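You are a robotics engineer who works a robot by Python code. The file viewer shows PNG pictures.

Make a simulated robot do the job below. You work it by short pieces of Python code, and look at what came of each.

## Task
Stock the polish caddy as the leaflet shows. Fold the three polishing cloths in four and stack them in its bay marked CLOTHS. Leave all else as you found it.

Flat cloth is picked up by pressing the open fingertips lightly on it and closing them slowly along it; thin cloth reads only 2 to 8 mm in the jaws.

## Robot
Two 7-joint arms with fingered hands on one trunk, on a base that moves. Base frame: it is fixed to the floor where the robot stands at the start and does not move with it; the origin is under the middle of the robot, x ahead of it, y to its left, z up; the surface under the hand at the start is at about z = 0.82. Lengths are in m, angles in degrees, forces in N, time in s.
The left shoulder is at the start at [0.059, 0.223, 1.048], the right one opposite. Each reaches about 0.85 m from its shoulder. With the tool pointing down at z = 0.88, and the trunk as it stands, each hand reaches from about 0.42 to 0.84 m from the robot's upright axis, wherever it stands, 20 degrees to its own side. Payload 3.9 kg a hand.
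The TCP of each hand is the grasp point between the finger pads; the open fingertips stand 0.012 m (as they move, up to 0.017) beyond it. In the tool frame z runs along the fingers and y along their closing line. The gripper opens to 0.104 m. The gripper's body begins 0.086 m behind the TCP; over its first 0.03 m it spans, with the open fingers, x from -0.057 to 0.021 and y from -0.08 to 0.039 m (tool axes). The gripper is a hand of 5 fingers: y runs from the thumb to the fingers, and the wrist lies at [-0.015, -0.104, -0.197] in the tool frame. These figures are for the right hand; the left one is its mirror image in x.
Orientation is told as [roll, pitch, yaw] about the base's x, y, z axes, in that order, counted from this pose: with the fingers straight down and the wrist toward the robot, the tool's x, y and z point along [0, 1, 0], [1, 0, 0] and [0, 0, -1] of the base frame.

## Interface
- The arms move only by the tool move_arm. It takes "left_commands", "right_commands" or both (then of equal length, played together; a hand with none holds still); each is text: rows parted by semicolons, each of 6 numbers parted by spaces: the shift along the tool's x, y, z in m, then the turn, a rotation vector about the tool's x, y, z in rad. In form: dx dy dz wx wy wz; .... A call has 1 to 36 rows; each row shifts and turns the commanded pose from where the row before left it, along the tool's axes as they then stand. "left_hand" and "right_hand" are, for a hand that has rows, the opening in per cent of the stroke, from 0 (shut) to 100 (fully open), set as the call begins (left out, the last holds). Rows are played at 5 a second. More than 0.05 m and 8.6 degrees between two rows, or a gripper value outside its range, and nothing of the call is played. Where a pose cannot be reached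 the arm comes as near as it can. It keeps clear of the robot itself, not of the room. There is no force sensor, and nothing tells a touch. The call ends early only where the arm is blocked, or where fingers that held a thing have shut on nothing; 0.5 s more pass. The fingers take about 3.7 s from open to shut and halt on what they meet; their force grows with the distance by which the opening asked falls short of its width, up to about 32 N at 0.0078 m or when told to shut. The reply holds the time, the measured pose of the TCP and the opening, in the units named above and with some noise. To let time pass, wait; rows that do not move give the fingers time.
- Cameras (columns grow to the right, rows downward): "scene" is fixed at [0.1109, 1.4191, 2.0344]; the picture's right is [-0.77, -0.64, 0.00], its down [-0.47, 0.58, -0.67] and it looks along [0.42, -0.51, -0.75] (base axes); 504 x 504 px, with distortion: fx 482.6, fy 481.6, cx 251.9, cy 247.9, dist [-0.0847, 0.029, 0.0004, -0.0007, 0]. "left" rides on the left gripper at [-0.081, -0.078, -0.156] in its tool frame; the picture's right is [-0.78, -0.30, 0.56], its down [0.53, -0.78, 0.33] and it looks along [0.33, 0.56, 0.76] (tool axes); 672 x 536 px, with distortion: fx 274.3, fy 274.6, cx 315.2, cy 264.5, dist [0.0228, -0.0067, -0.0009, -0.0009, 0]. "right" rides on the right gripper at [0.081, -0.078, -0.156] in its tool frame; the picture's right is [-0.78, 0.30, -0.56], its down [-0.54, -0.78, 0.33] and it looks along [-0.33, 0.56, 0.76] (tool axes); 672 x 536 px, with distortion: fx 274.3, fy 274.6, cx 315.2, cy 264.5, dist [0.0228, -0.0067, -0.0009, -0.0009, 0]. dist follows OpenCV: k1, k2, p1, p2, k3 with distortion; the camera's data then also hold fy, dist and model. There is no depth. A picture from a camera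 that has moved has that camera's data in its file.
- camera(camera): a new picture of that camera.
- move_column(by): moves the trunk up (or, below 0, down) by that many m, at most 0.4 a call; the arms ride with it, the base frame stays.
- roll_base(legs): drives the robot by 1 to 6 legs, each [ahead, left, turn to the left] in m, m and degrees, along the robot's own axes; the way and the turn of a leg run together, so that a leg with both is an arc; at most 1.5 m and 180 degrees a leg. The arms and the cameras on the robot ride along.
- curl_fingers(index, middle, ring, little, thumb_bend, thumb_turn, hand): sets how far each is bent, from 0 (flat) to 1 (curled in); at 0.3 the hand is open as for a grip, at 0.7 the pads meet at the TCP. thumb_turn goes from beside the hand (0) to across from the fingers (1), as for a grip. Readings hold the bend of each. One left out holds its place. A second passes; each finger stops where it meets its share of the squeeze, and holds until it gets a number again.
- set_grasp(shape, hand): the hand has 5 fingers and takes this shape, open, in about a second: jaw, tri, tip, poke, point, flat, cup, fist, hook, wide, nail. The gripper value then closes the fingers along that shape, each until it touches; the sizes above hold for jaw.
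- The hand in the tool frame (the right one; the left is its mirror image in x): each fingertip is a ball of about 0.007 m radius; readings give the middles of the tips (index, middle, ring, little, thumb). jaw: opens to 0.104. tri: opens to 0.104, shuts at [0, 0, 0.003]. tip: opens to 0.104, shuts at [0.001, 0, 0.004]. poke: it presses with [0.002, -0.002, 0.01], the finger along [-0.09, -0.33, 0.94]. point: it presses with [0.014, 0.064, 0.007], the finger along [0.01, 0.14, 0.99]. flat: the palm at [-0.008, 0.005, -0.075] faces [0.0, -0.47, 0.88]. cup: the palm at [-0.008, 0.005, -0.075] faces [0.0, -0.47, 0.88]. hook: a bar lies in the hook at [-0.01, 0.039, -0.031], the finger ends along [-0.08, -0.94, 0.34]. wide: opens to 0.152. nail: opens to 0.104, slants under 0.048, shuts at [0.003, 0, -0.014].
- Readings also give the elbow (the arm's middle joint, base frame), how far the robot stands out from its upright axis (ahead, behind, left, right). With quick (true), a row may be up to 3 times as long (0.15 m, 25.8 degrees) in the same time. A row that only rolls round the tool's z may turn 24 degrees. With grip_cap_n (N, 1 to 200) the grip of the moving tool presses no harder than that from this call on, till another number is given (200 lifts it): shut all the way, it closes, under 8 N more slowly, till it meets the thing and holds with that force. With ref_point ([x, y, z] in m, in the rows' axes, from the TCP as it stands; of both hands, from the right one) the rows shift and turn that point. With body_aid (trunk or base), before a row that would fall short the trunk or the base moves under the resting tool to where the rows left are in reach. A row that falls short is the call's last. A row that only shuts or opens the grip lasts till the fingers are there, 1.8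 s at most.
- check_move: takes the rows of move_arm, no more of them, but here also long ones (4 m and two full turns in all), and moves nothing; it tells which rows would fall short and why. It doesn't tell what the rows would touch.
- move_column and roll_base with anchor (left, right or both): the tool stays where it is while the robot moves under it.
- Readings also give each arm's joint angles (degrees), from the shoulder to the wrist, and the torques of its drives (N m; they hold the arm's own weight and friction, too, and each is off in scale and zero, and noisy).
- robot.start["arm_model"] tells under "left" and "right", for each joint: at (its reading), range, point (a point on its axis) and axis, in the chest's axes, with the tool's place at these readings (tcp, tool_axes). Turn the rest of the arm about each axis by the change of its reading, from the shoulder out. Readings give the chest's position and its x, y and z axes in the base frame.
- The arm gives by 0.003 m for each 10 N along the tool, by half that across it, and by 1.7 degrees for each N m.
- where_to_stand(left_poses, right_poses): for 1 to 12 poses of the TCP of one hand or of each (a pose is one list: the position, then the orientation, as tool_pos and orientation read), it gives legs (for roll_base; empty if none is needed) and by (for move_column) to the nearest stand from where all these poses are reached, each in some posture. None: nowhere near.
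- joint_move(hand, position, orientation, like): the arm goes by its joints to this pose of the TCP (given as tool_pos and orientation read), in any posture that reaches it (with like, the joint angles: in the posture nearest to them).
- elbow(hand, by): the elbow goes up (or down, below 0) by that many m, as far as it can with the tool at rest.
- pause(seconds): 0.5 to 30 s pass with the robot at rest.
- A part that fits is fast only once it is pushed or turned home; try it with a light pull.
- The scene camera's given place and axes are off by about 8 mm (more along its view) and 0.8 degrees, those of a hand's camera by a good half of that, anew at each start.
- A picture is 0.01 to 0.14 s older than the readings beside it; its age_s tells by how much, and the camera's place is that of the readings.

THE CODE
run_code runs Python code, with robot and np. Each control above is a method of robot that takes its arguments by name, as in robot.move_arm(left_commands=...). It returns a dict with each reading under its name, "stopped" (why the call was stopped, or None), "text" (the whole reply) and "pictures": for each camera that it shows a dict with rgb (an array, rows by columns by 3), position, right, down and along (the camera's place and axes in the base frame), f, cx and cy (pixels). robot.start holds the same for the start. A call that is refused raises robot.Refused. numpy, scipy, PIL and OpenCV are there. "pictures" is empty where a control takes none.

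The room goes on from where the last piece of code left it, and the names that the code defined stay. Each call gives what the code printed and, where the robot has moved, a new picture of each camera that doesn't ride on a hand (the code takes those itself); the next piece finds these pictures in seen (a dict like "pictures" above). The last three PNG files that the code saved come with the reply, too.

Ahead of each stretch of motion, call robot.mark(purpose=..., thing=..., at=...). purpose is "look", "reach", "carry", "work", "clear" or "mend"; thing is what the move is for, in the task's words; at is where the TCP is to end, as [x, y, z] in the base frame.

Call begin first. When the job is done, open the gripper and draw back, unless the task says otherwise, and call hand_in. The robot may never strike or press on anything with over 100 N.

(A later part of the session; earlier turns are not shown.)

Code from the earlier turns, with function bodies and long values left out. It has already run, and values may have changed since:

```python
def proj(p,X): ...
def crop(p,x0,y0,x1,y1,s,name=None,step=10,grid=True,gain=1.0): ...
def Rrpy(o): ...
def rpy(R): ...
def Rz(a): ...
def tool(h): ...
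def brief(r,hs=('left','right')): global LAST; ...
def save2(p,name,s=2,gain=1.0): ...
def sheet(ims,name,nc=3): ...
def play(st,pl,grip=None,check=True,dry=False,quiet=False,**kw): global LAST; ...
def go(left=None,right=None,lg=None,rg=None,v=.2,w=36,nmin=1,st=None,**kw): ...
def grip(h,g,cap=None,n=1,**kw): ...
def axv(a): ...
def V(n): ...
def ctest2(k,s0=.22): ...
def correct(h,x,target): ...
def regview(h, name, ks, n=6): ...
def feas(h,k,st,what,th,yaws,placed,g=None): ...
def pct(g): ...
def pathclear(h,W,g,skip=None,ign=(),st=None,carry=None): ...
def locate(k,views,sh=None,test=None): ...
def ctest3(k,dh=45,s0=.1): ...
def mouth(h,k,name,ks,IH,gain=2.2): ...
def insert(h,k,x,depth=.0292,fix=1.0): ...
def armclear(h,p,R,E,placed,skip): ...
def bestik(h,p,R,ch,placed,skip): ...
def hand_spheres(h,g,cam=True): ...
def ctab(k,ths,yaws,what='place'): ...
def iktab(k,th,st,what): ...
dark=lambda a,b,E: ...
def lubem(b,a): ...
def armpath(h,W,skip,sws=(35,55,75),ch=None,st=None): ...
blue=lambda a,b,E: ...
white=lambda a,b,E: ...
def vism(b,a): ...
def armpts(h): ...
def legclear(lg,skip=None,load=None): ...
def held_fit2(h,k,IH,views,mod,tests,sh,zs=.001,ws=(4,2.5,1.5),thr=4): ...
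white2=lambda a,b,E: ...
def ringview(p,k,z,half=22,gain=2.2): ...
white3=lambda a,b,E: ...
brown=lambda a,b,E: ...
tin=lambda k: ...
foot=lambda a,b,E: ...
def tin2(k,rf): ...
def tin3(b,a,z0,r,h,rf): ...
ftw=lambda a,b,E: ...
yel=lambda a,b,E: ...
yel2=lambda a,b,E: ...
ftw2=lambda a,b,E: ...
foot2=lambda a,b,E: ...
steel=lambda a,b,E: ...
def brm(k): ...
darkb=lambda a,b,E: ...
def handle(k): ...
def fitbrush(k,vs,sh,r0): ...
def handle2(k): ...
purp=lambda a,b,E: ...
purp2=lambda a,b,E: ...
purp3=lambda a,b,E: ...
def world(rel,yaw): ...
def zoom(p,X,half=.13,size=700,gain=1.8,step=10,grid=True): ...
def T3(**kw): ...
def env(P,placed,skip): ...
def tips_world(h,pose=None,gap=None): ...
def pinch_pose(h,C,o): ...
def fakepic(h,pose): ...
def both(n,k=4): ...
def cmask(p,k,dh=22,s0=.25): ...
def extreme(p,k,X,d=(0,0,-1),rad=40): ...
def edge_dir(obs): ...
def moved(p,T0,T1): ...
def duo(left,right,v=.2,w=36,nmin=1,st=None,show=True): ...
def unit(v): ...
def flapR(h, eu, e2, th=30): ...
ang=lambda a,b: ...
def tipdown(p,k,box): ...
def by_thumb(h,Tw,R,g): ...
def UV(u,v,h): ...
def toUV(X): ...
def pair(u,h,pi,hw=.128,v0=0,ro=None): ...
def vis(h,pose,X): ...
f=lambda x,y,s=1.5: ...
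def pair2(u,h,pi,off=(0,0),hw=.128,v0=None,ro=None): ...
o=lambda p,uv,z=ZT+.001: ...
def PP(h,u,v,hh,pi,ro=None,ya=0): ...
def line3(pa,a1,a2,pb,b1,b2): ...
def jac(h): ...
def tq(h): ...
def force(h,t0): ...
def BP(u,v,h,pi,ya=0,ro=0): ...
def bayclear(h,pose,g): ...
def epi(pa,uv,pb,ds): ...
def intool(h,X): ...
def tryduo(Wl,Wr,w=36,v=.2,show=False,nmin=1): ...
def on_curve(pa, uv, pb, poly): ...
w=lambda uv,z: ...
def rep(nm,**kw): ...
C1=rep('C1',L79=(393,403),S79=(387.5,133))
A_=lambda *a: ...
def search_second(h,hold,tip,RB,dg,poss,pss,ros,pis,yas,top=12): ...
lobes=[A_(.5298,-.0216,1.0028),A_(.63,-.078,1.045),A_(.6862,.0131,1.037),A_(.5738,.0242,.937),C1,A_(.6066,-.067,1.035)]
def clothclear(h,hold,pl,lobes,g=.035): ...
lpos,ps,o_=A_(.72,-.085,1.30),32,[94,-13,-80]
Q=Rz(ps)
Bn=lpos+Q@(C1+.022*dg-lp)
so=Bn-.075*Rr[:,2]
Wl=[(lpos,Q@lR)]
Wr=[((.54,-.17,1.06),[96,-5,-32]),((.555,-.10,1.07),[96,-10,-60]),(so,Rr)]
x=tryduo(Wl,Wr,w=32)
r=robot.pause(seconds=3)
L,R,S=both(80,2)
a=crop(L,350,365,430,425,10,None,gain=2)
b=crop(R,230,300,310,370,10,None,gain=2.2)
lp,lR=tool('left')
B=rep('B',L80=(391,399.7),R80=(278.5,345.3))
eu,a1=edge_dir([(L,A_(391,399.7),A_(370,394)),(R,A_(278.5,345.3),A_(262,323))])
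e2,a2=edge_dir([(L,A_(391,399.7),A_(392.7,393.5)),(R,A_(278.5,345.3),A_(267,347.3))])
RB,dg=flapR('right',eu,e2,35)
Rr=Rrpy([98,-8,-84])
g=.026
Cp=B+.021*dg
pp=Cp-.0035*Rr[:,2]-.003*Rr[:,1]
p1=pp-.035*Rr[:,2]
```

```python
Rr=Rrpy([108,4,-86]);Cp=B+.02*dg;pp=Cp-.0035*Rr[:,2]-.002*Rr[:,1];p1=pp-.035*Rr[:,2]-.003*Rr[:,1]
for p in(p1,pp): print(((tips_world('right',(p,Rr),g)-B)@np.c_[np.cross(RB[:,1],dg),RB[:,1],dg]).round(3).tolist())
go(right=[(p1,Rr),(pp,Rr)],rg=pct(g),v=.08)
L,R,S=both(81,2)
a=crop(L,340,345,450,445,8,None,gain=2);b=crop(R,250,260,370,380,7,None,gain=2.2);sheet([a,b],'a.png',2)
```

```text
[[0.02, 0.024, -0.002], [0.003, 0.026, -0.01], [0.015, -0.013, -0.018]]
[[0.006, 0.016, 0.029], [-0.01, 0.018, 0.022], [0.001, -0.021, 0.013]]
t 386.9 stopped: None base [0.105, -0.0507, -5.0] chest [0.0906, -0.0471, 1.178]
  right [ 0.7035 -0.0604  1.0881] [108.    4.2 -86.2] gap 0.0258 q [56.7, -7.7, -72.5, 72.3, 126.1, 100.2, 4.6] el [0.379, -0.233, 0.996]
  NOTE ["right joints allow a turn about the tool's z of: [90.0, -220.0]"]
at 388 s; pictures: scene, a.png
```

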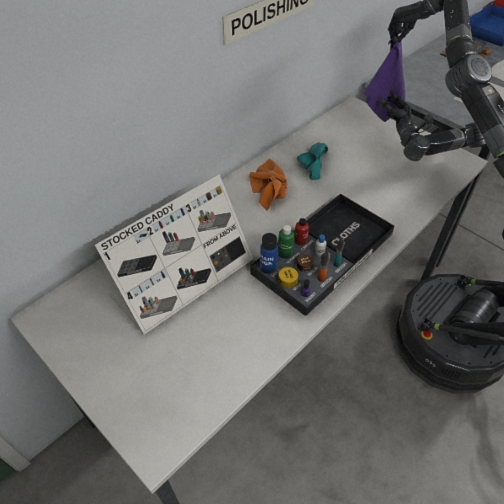

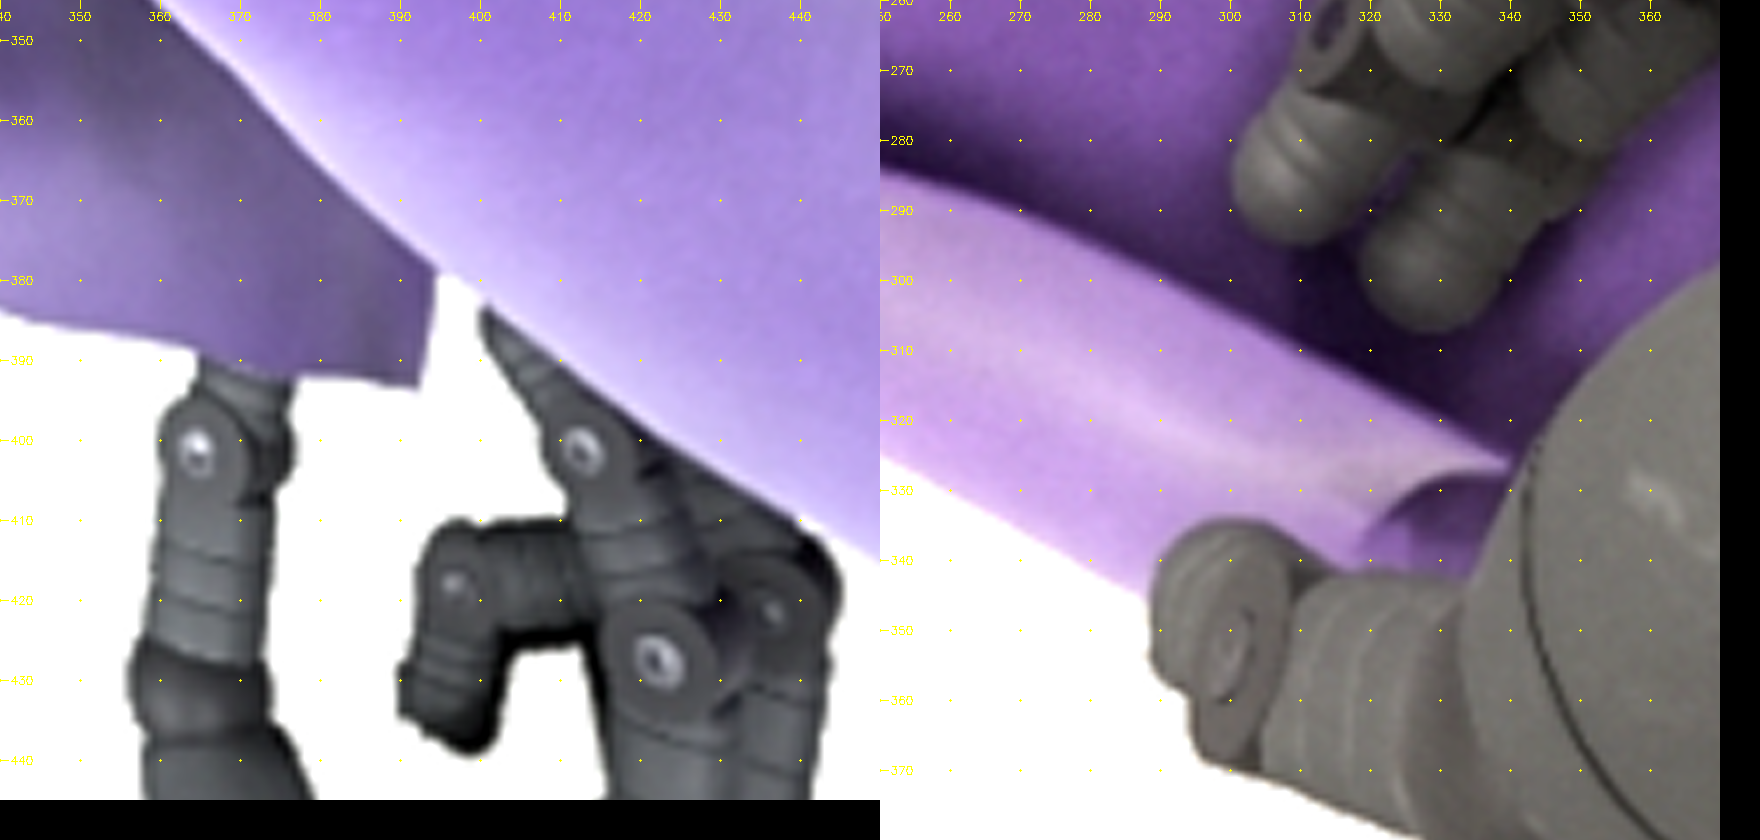

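```python
B=rep('B',L81=(392.3,393.7),R81=(340,326.5));b=intool('right',B);print(b)
dz=float(np.clip(b[2]+.016,0,.012));dx=float(np.clip(b[0]+.004,-.008,.008));print(dx,dz)
if dz>.002 or abs(dx)>.003: r=robot.move_arm(right_commands='%f 0 %f 0 0 0;0 0 0 0 0 0'%(dx,dz));brief(r,('right',))
grip('right',0,cap=20)
L,R,S=both(82,2)
a=crop(L,340,345,450,445,8,None,gain=2);b=crop(R,250,260,370,380,7,None,gain=2.2);sheet([a,b],'a.png',2)
```

```text
B [ 0.6989 -0.0564  1.0693] err 0.4 rel [-0.021  0.029 -0.231] d 0.234
[-0.0167 -0.0029 -0.0099]
-0.008 0.0060999999999999995
t 388.9 stopped: None base [0.105, -0.0507, -5.0] chest [0.0903, -0.0471, 1.1791]
  right [ 0.7111 -0.0598  1.0821] [107.9   4.2 -86.2] gap 0.0258 q [57.7, -8.1, -73.8, 69.5, 127.8, 99.7, 7.0] el [0.382, -0.231, 1.001]
  NOTE ["right joints allow a turn about the tool's z of: [90.0, -220.0]"]
t 391.6 stopped: None base [0.105, -0.0507, -5.0] chest [0.0903, -0.0471, 1.1791]
  right [ 0.711  -0.0599  1.0824] [108.    4.2 -86.2] gap 0.0 q [57.7, -8.1, -73.8, 69.5, 127.8, 99.7, 7.0] el [0.382, -0.231, 1.001]
  NOTE ["right joints allow a turn about the tool's z of: [90.0, -220.0]"]
  tips [[0.0107, 0.0035, 0.0041], [-0.0094, 0.002, 0.0053], [-0.0255, -0.0071, -0.0624], [-0.0367, -0.0077, -0.0667], [0.0005, -0.0066, 0.0038]] bend [0.7, 0.71, 0.99, 1.0, 0.7, 1.0]
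at 393 s; pictures: scene, a.png
```

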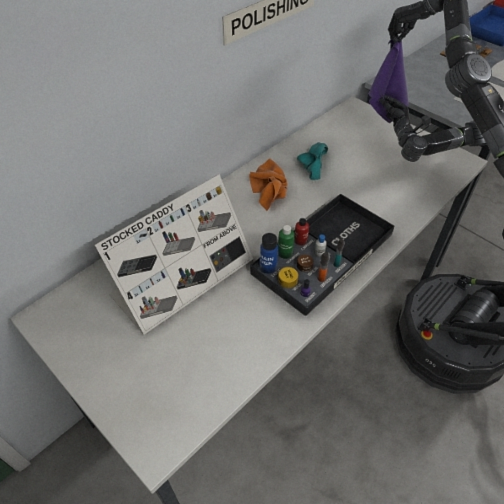

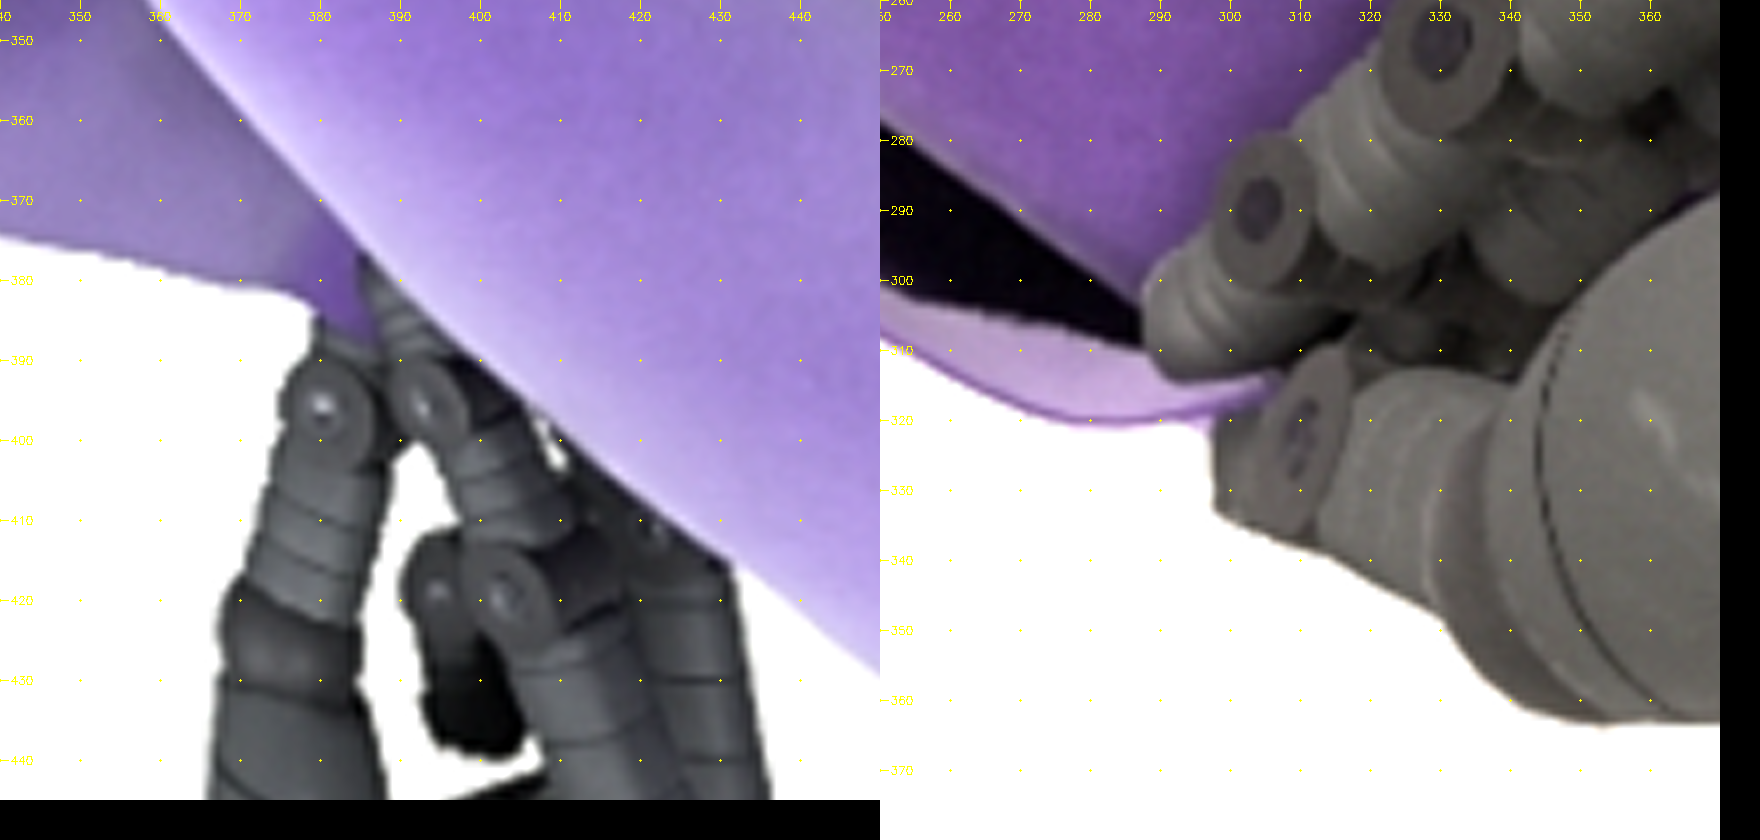

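```python
best=None
for r1,y1 in((112,-10),(118,0),(105,5)):
  for r2,y2 in((75,5),(70,-5)):
    Wl=[((.66,-.04,1.28),[-10,-8,10]),((.63,.04,1.235),[-40,-6,0]),((.62,.06,1.17),[-65,-3,-5]),((.62,.03,1.09),[-85,0,-5])]
    Wr=[((.66,-.10,1.09),[r1,2,-50]),((.625,-.11,1.11),[r1,0,y1]),((.615,-.13,1.19),[r2,-5,y2]),((.62,-.07,1.27),[8,-10,-5])]
    print(r1,y1,r2,y2,end=' ');x=tryduo(Wl,Wr,w=40)
    if x and best is None: best=(Wl,Wr)
```

```text
112 -10 75 5 ok rows 25 dist 0.182 0.216
112 -10 70 -5 ok rows 25 dist 0.183 0.216
118 0 75 5 right hand would fall short: row 21, 22, 23, 24, 25, 26, 27 (row 21: joint 3, 7 at its end (1 is at the shoulder); short by 0.005 m and 3.0 degrees; the last pose is in r rows 27 dist 0.183 0.216
118 0 70 -5 ok rows 27 dist 0.184 0.216
105 5 75 5 ok rows 26 dist 0.183 0.216
105 5 70 -5 ok rows 26 dist 0.184 0.216
at 393 s; pictures: scene
```

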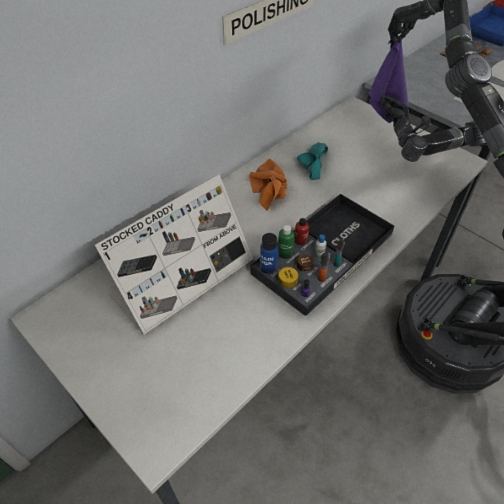

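```python
Wl=[((.66,-.04,1.28),[-10,-8,10]),((.63,.04,1.235),[-40,-6,0]),((.62,.06,1.17),[-65,-3,-5]),((.62,.03,1.09),[-85,0,-5])]
Wr=[((.66,-.10,1.09),[105,2,-50]),((.625,-.11,1.11),[105,0,3]),((.615,-.13,1.19),[70,-5,-3]),((.62,-.07,1.27),[8,-10,-5])]
x=tryduo(Wl,Wr,w=40)
robot.mark(purpose='work',thing='purple polishing cloth (hang it from the right hand)',at=[.62,-.07,1.27])
play(*x)
L,R,S=both(83,1)
save2(L,'a.png',1.3);save2(R,'b.png',1.3)
```

```text
ok rows 26 dist 0.183 0.216
t 398.7 stopped: None base [0.105, -0.0507, -5.0] chest [0.0897, -0.0457, 1.1784]
  left [0.6188 0.031  1.0921] [-85.3   0.1  -4.4] gap 0.0 q [49.8, 61.2, -52.2, 110.1, 120.5, -14.4, 38.8] el [0.306, 0.438, 1.071]
  right [ 0.6204 -0.0665  1.2686] [  7.9 -10.1  -4.9] gap 0.0 q [118.2, 15.0, -75.3, 86.4, 71.2, -91.2, 72.4] el [0.388, -0.364, 1.324]
  NOTE ["left joints allow a turn about the tool's z of: [180.0, -170.0]", "right joints allow a turn about the tool's z of: [80.0, -130.0]"]
at 400 s; pictures: scene, a.png, b.png
```

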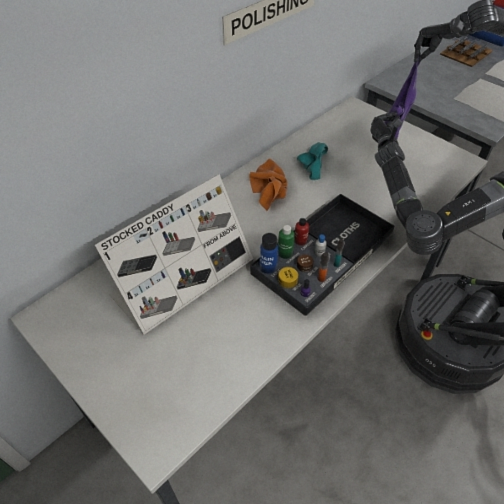

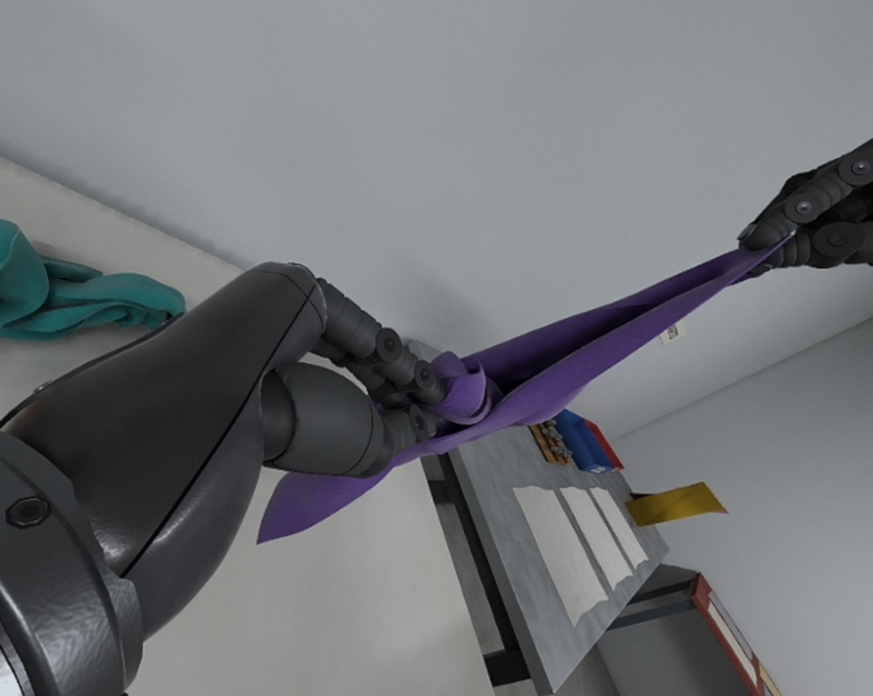

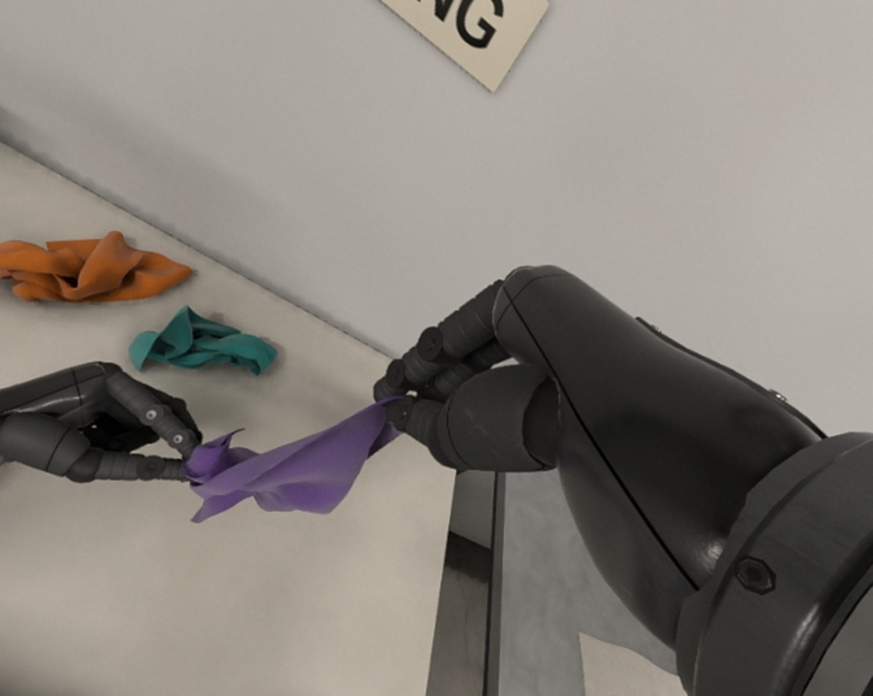

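```python
robot.mark(purpose='clear',thing='purple polishing cloth',at=[.61,.085,1.03])
grip('left',pct(.025))
go(left=[((.618,.07,1.08),[-88,0,-5]),((.61,.09,1.035),[-98,0,-5])],lg=pct(.035),v=.12)
r=robot.pause(seconds=4);LAST=r
L,R,S=both(84,2)
save2(L,'a.png',1.5);save2(R,'b.png',1.5);crop(S,360,45,450,175,8,'c.png',gain=1.6)
```

```text
t 402.5 stopped: None base [0.105, -0.0507, -5.0] chest [0.0897, -0.0457, 1.1785]
  left [0.6176 0.0296 1.0914] [-85.    0.1  -5. ] gap 0.0251 q [49.6, 60.9, -51.7, 109.9, 120.8, -15.4, 38.2] el [0.307, 0.437, 1.07]
  NOTE ["left joints allow a turn about the tool's z of: [180.0, -170.0]"]
  tips [[-0.0093, 0.0203, 0.004], [0.0084, 0.0204, 0.0044], [0.0249, -0.0064, -0.0545], [0.0371, -0.0072, -0.0617], [0.0008, -0.0211, 0.0034]] bend [0.6, 0.6, 0.95, 0.96, 0.61, 1.0]
t 405.0 stopped: None base [0.105, -0.0507, -5.0] chest [0.0895, -0.0457, 1.178]
  left [0.6098 0.0903 1.035 ] [-98.   -0.1  -4.8] gap 0.0336 q [16.4, 48.1, -18.0, 101.0, 140.1, -31.9, 9.1] el [0.242, 0.404, 0.965]
  NOTE ["left joints allow a turn about the tool's z of: [120.0, -160.0]"]
at 411 s; pictures: scene, a.png, b.png, c.png
```

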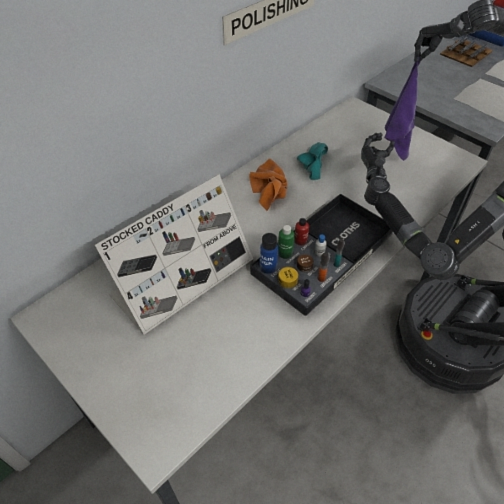

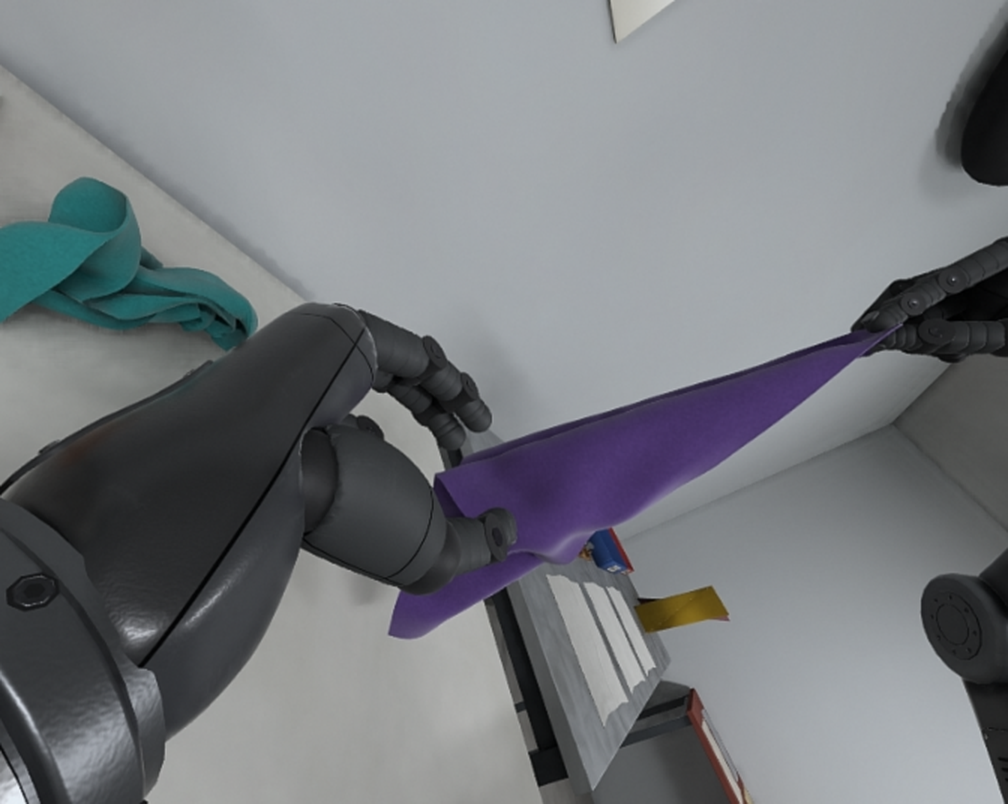

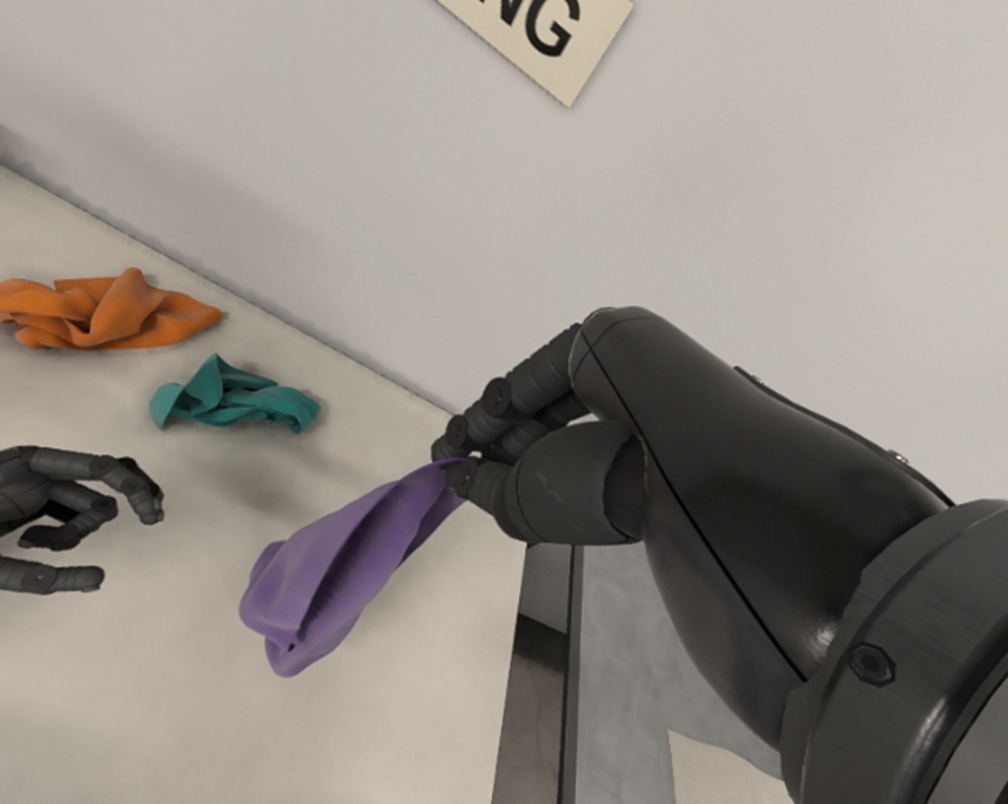

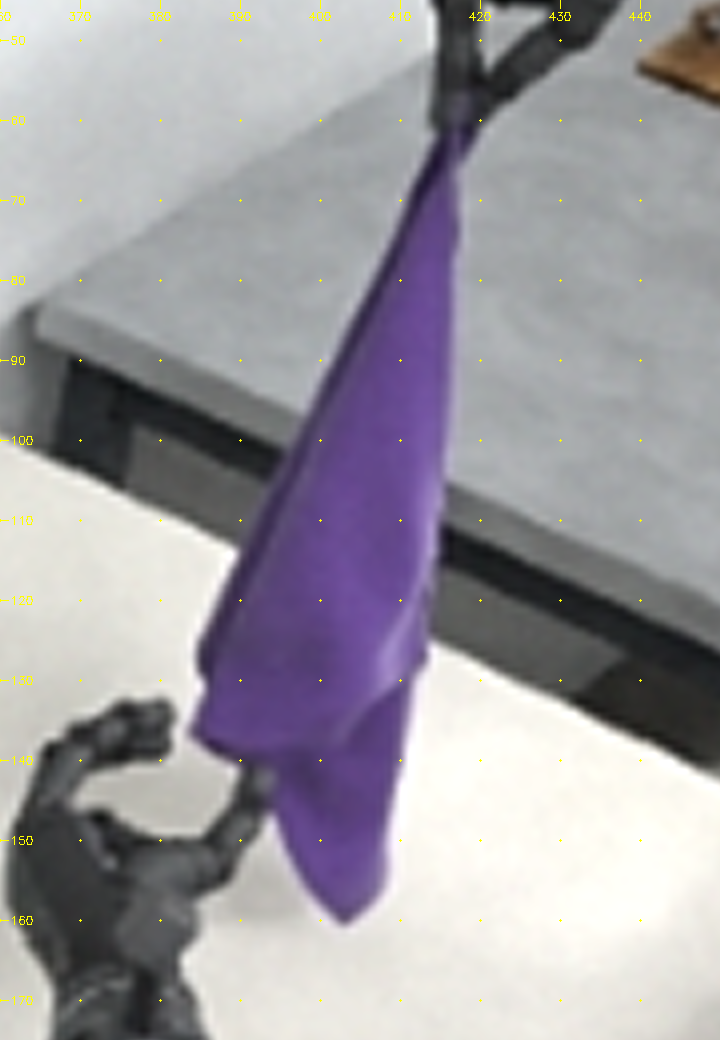

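```python
L,R,S=both(84,3)
crop(L,245,270,460,440,5,'a.png',gain=2.4);crop(R,145,290,330,460,6,'b.png',gain=1.8)
```

```text
at 411 s; pictures: a.png, b.png
```

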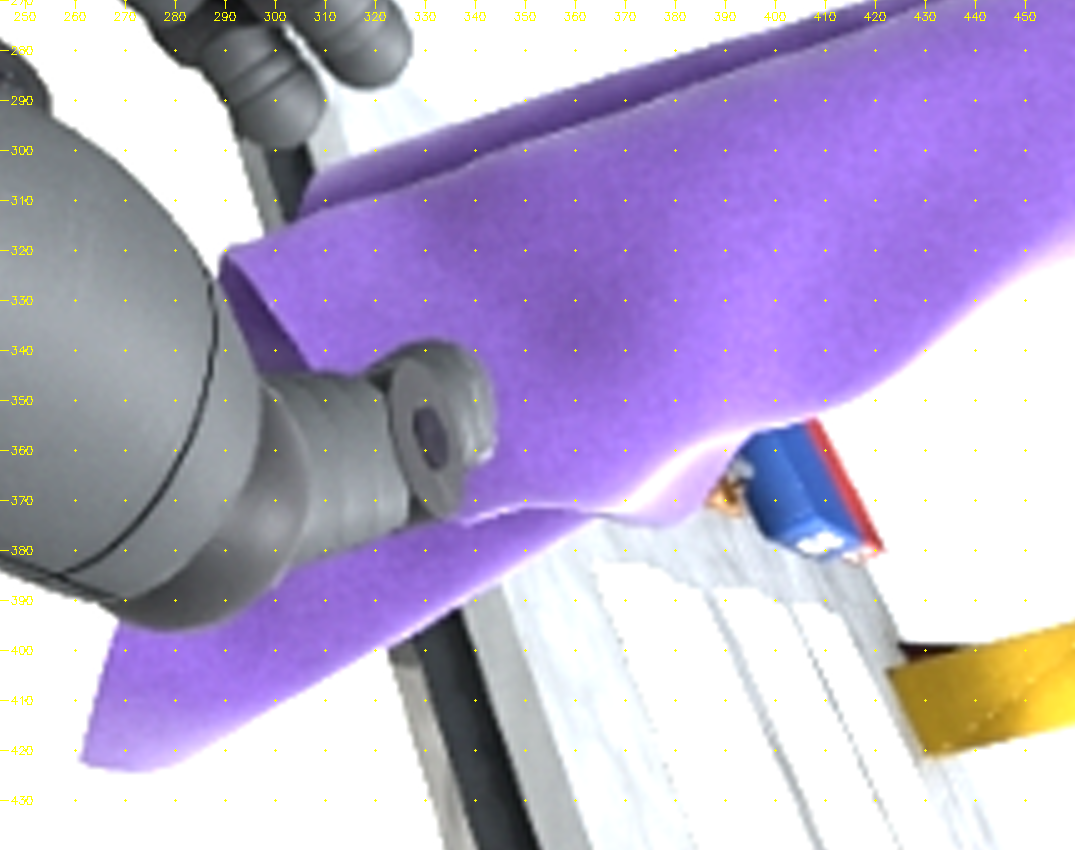

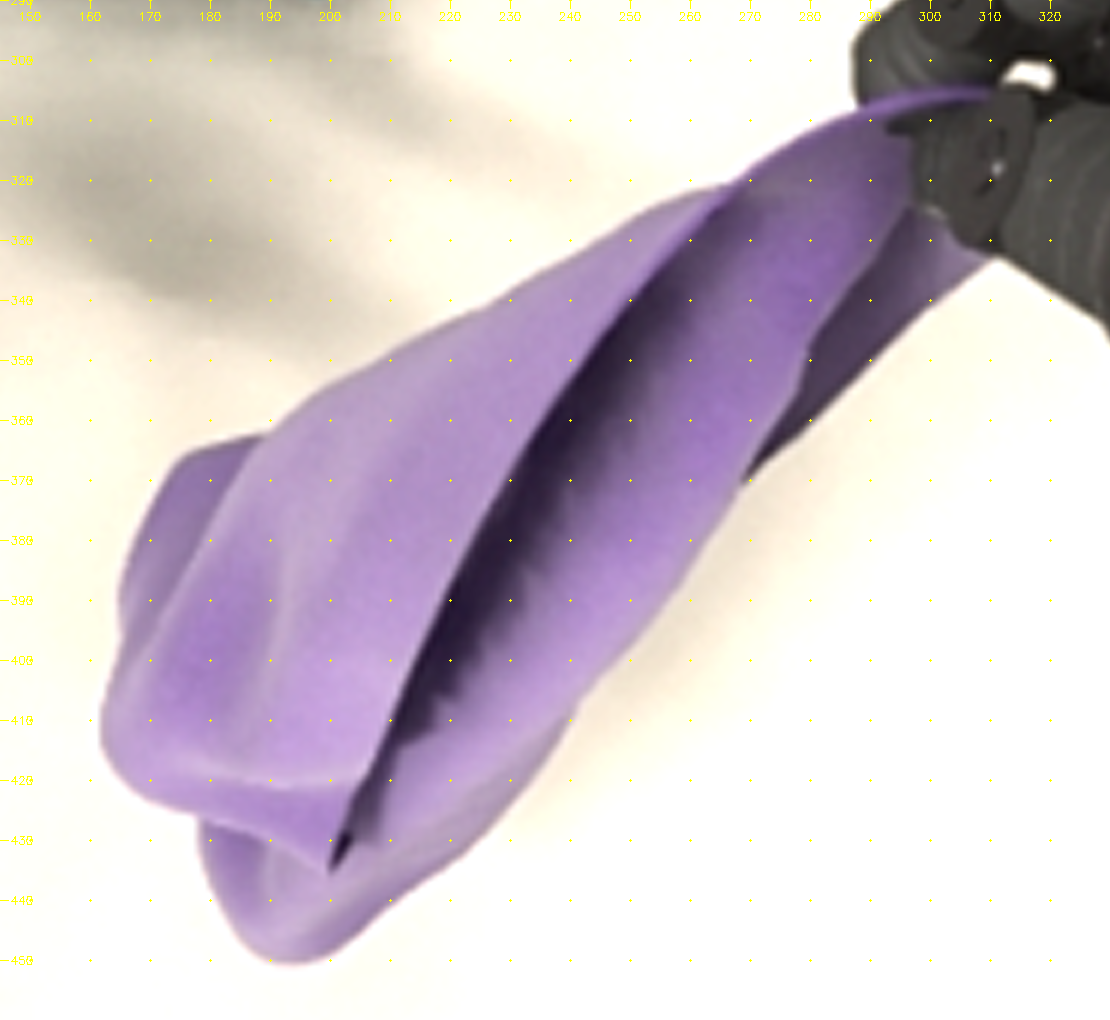

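```python
lp,lR=tool('right')
for uv in((200,436),(205,420),(215,397),(190,429),(178,425),(163,412)):
    X,e=on_curve(R,uv,L,[(420,348),(395,357),(388,368),(378,375.5),(362,373),(350,371),(337,375),(310,347),(292,320)]);print(uv,X.round(3),round(e,1),round(np.linalg.norm(X-lp),3),proj(L,X).round(),proj(S,X).round())
rep('c',R84=(200,436),S84=(413.5,127.5));rep('c',R84=(200,436),L84=(378,375.5));rep('lobe',L84=(291,320),S84=(384,136.5));rep('low',L84=(261,422),S84=(403,160.5));rep('lobe2',L84=(307,305),S84=(384.5,128))
crop(L,325,325,445,395,9,'a.png',gain=1.9);crop(S,392,105,424,145,24,'b.png',gain=1.6)
```

```text
(200, 436) [ 0.571 -0.062  1.026] 0.7 0.249 [378. 376.] [414. 127.]
(205, 420) [ 0.579 -0.053  1.077] 0.1 0.198 [418. 349.] [414. 115.]
(215, 397) [ 0.628 -0.072  0.961] 0.3 0.309 [314. 351.] [397. 135.]
(190, 429) [ 0.576 -0.049  1.02 ] 0.1 0.255 [368. 374.] [411. 130.]
(178, 425) [ 0.577 -0.035  1.019] 0.2 0.257 [363. 373.] [409. 132.]
(163, 412) [ 0.589 -0.014  0.996] 0.3 0.28 [332. 370.] [401. 138.]
c [ 0.5715 -0.0621  1.0237] err 0.4 rel [-0.049  0.005 -0.246] d 0.251
c [ 0.5712 -0.0619  1.0259] err 0.4 rel [-0.049  0.005 -0.244] d 0.249
lobe [ 0.6568 -0.0195  0.9685] err 0.6 rel [ 0.036  0.048 -0.301] d 0.307
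low [ 0.5784 -0.0714  0.8648] err 0.2 rel [-0.042 -0.004 -0.405] d 0.407
lobe2 [ 0.6743 -0.0471  0.9833] err 1.3 rel [ 0.054  0.02  -0.287] d 0.292
at 411 s; pictures: a.png, b.png
```

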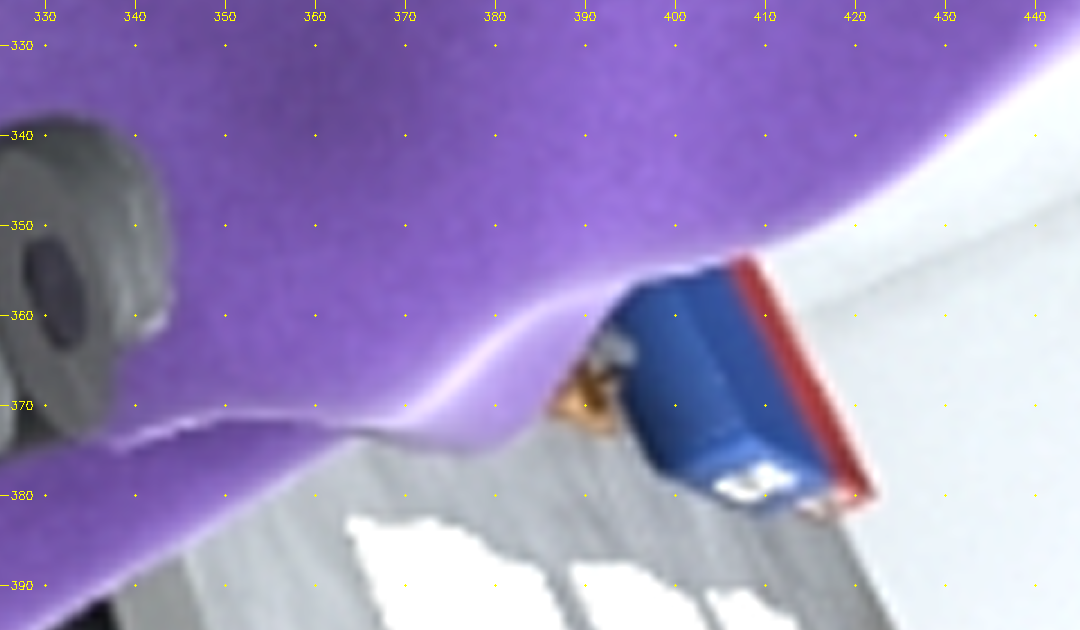

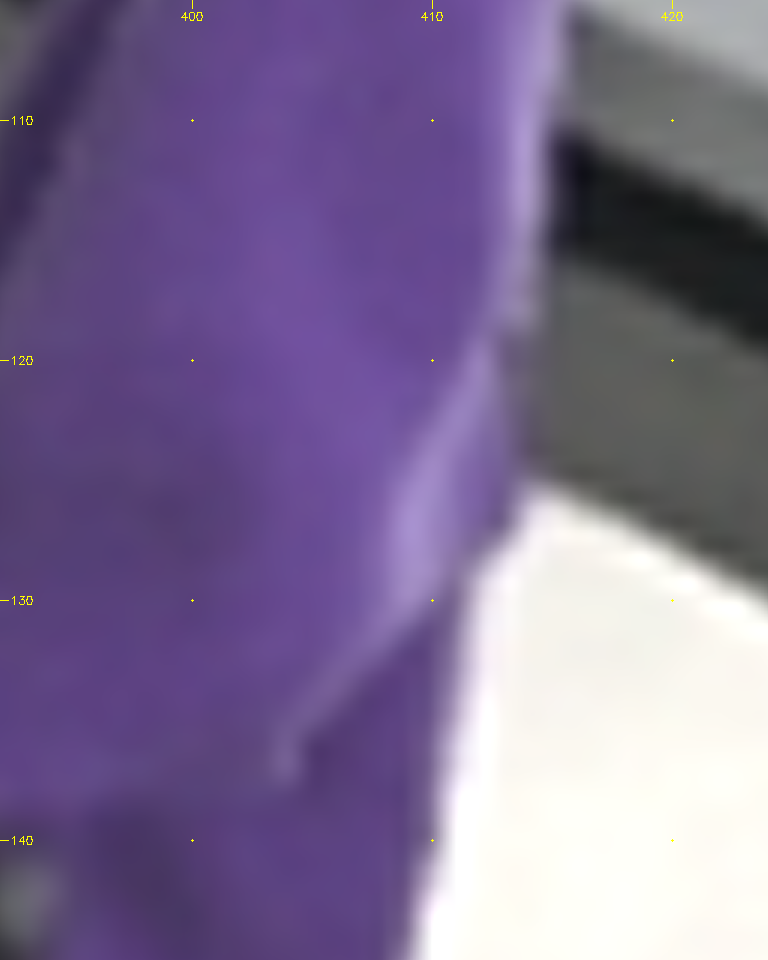

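```python
L,R,S=both(85,1)
save2(L,'a.png',1.5);save2(R,'b.png',1.5);save2(S,'c.png',2)
```

```text
at 411 s; pictures: a.png, b.png, c.png
```

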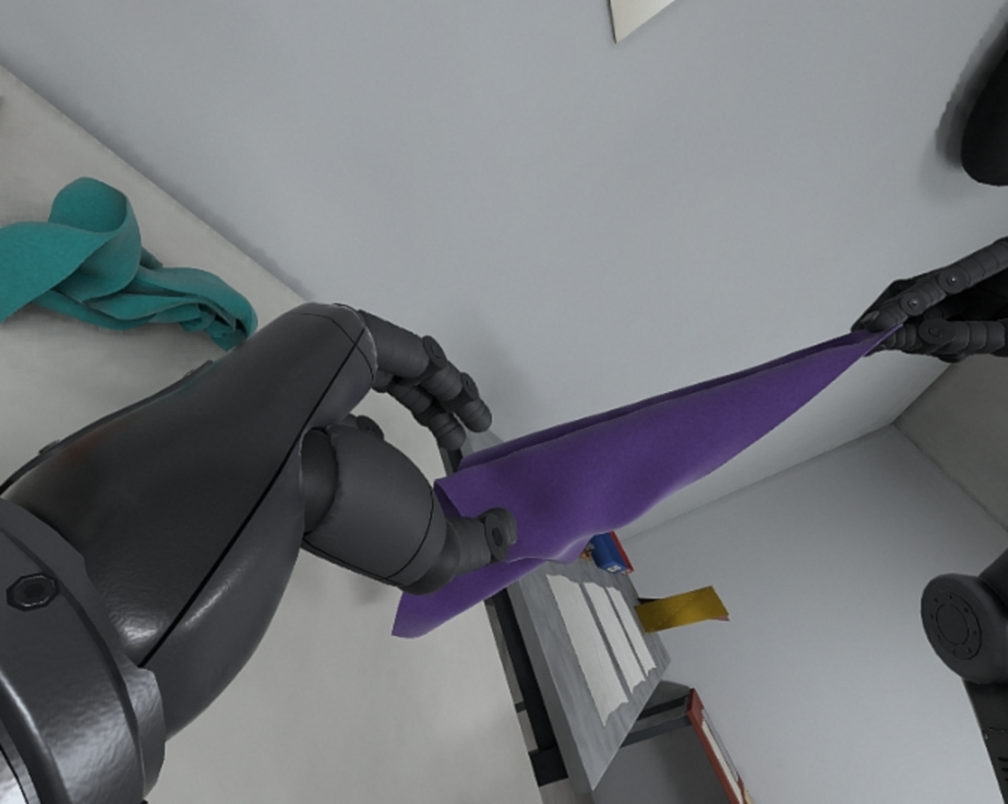

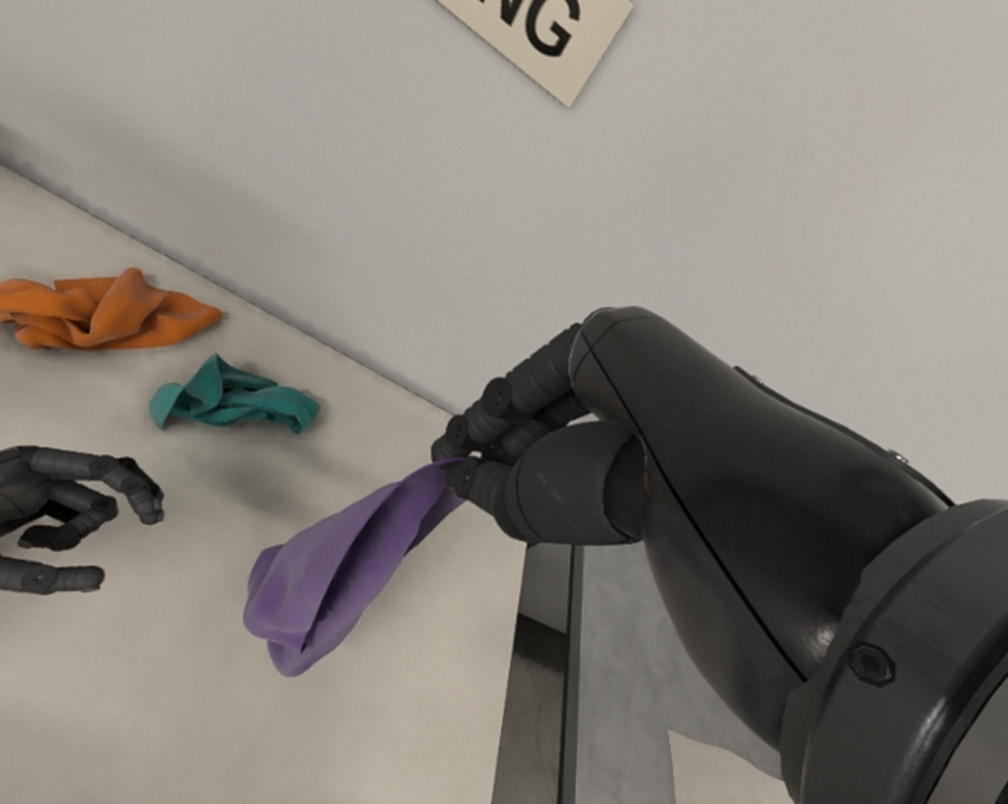

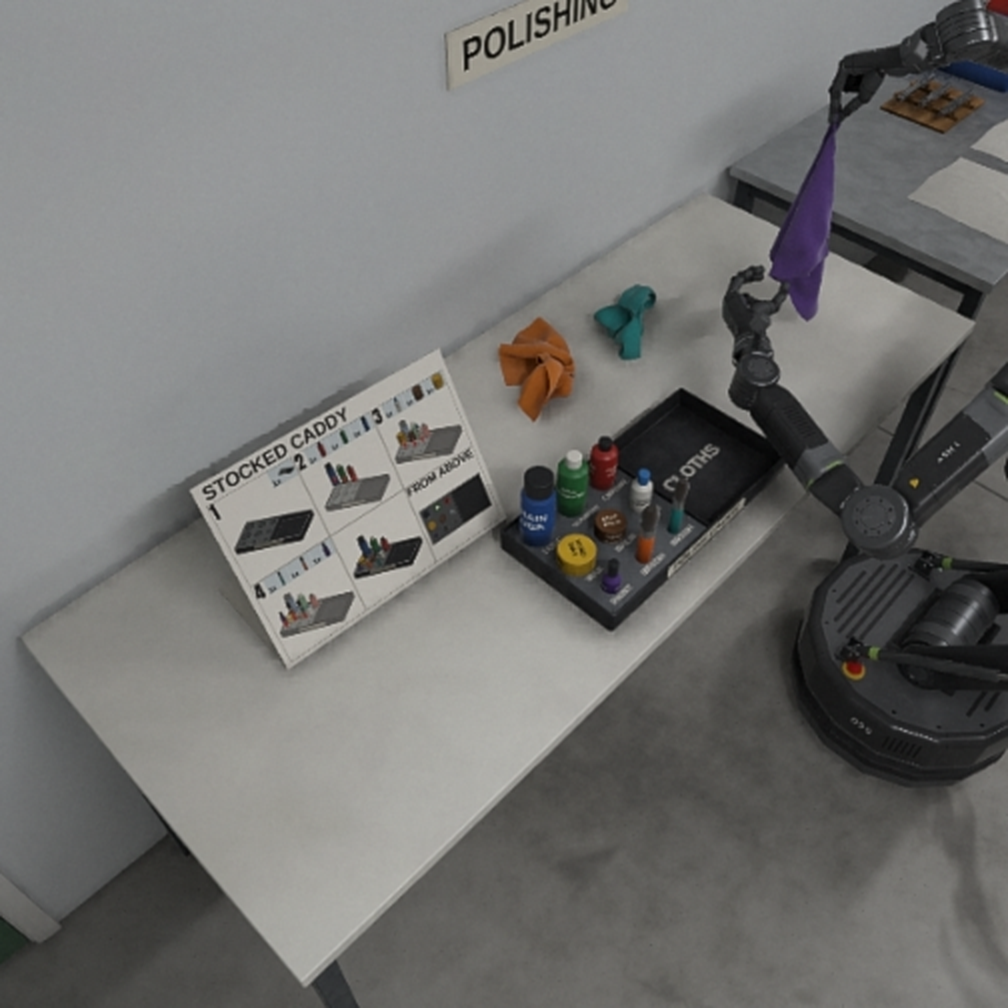

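```python
crop(L,270,230,470,440,6,'a.png',gain=1.6);crop(R,150,290,330,460,6,'b.png',gain=1.2);crop(S,370,50,440,170,9,'c.png',gain=1.8)
print(tool('right'),tool('left'))
import time
```

```text
(array([ 0.6203, -0.0672,  1.2699]), array([[ 0.0608,  0.9811,  0.1839],
       [ 0.9886, -0.0845,  0.1243],
       [ 0.1375,  0.1743, -0.9751]])) (array([0.6098, 0.0904, 1.035 ]), array([[-0.0108,  0.9964, -0.0836],
       [-0.139 , -0.0843, -0.9867],
       [-0.9902,  0.001 ,  0.1394]]))
at 411 s; pictures: a.png, b.png, c.png
```

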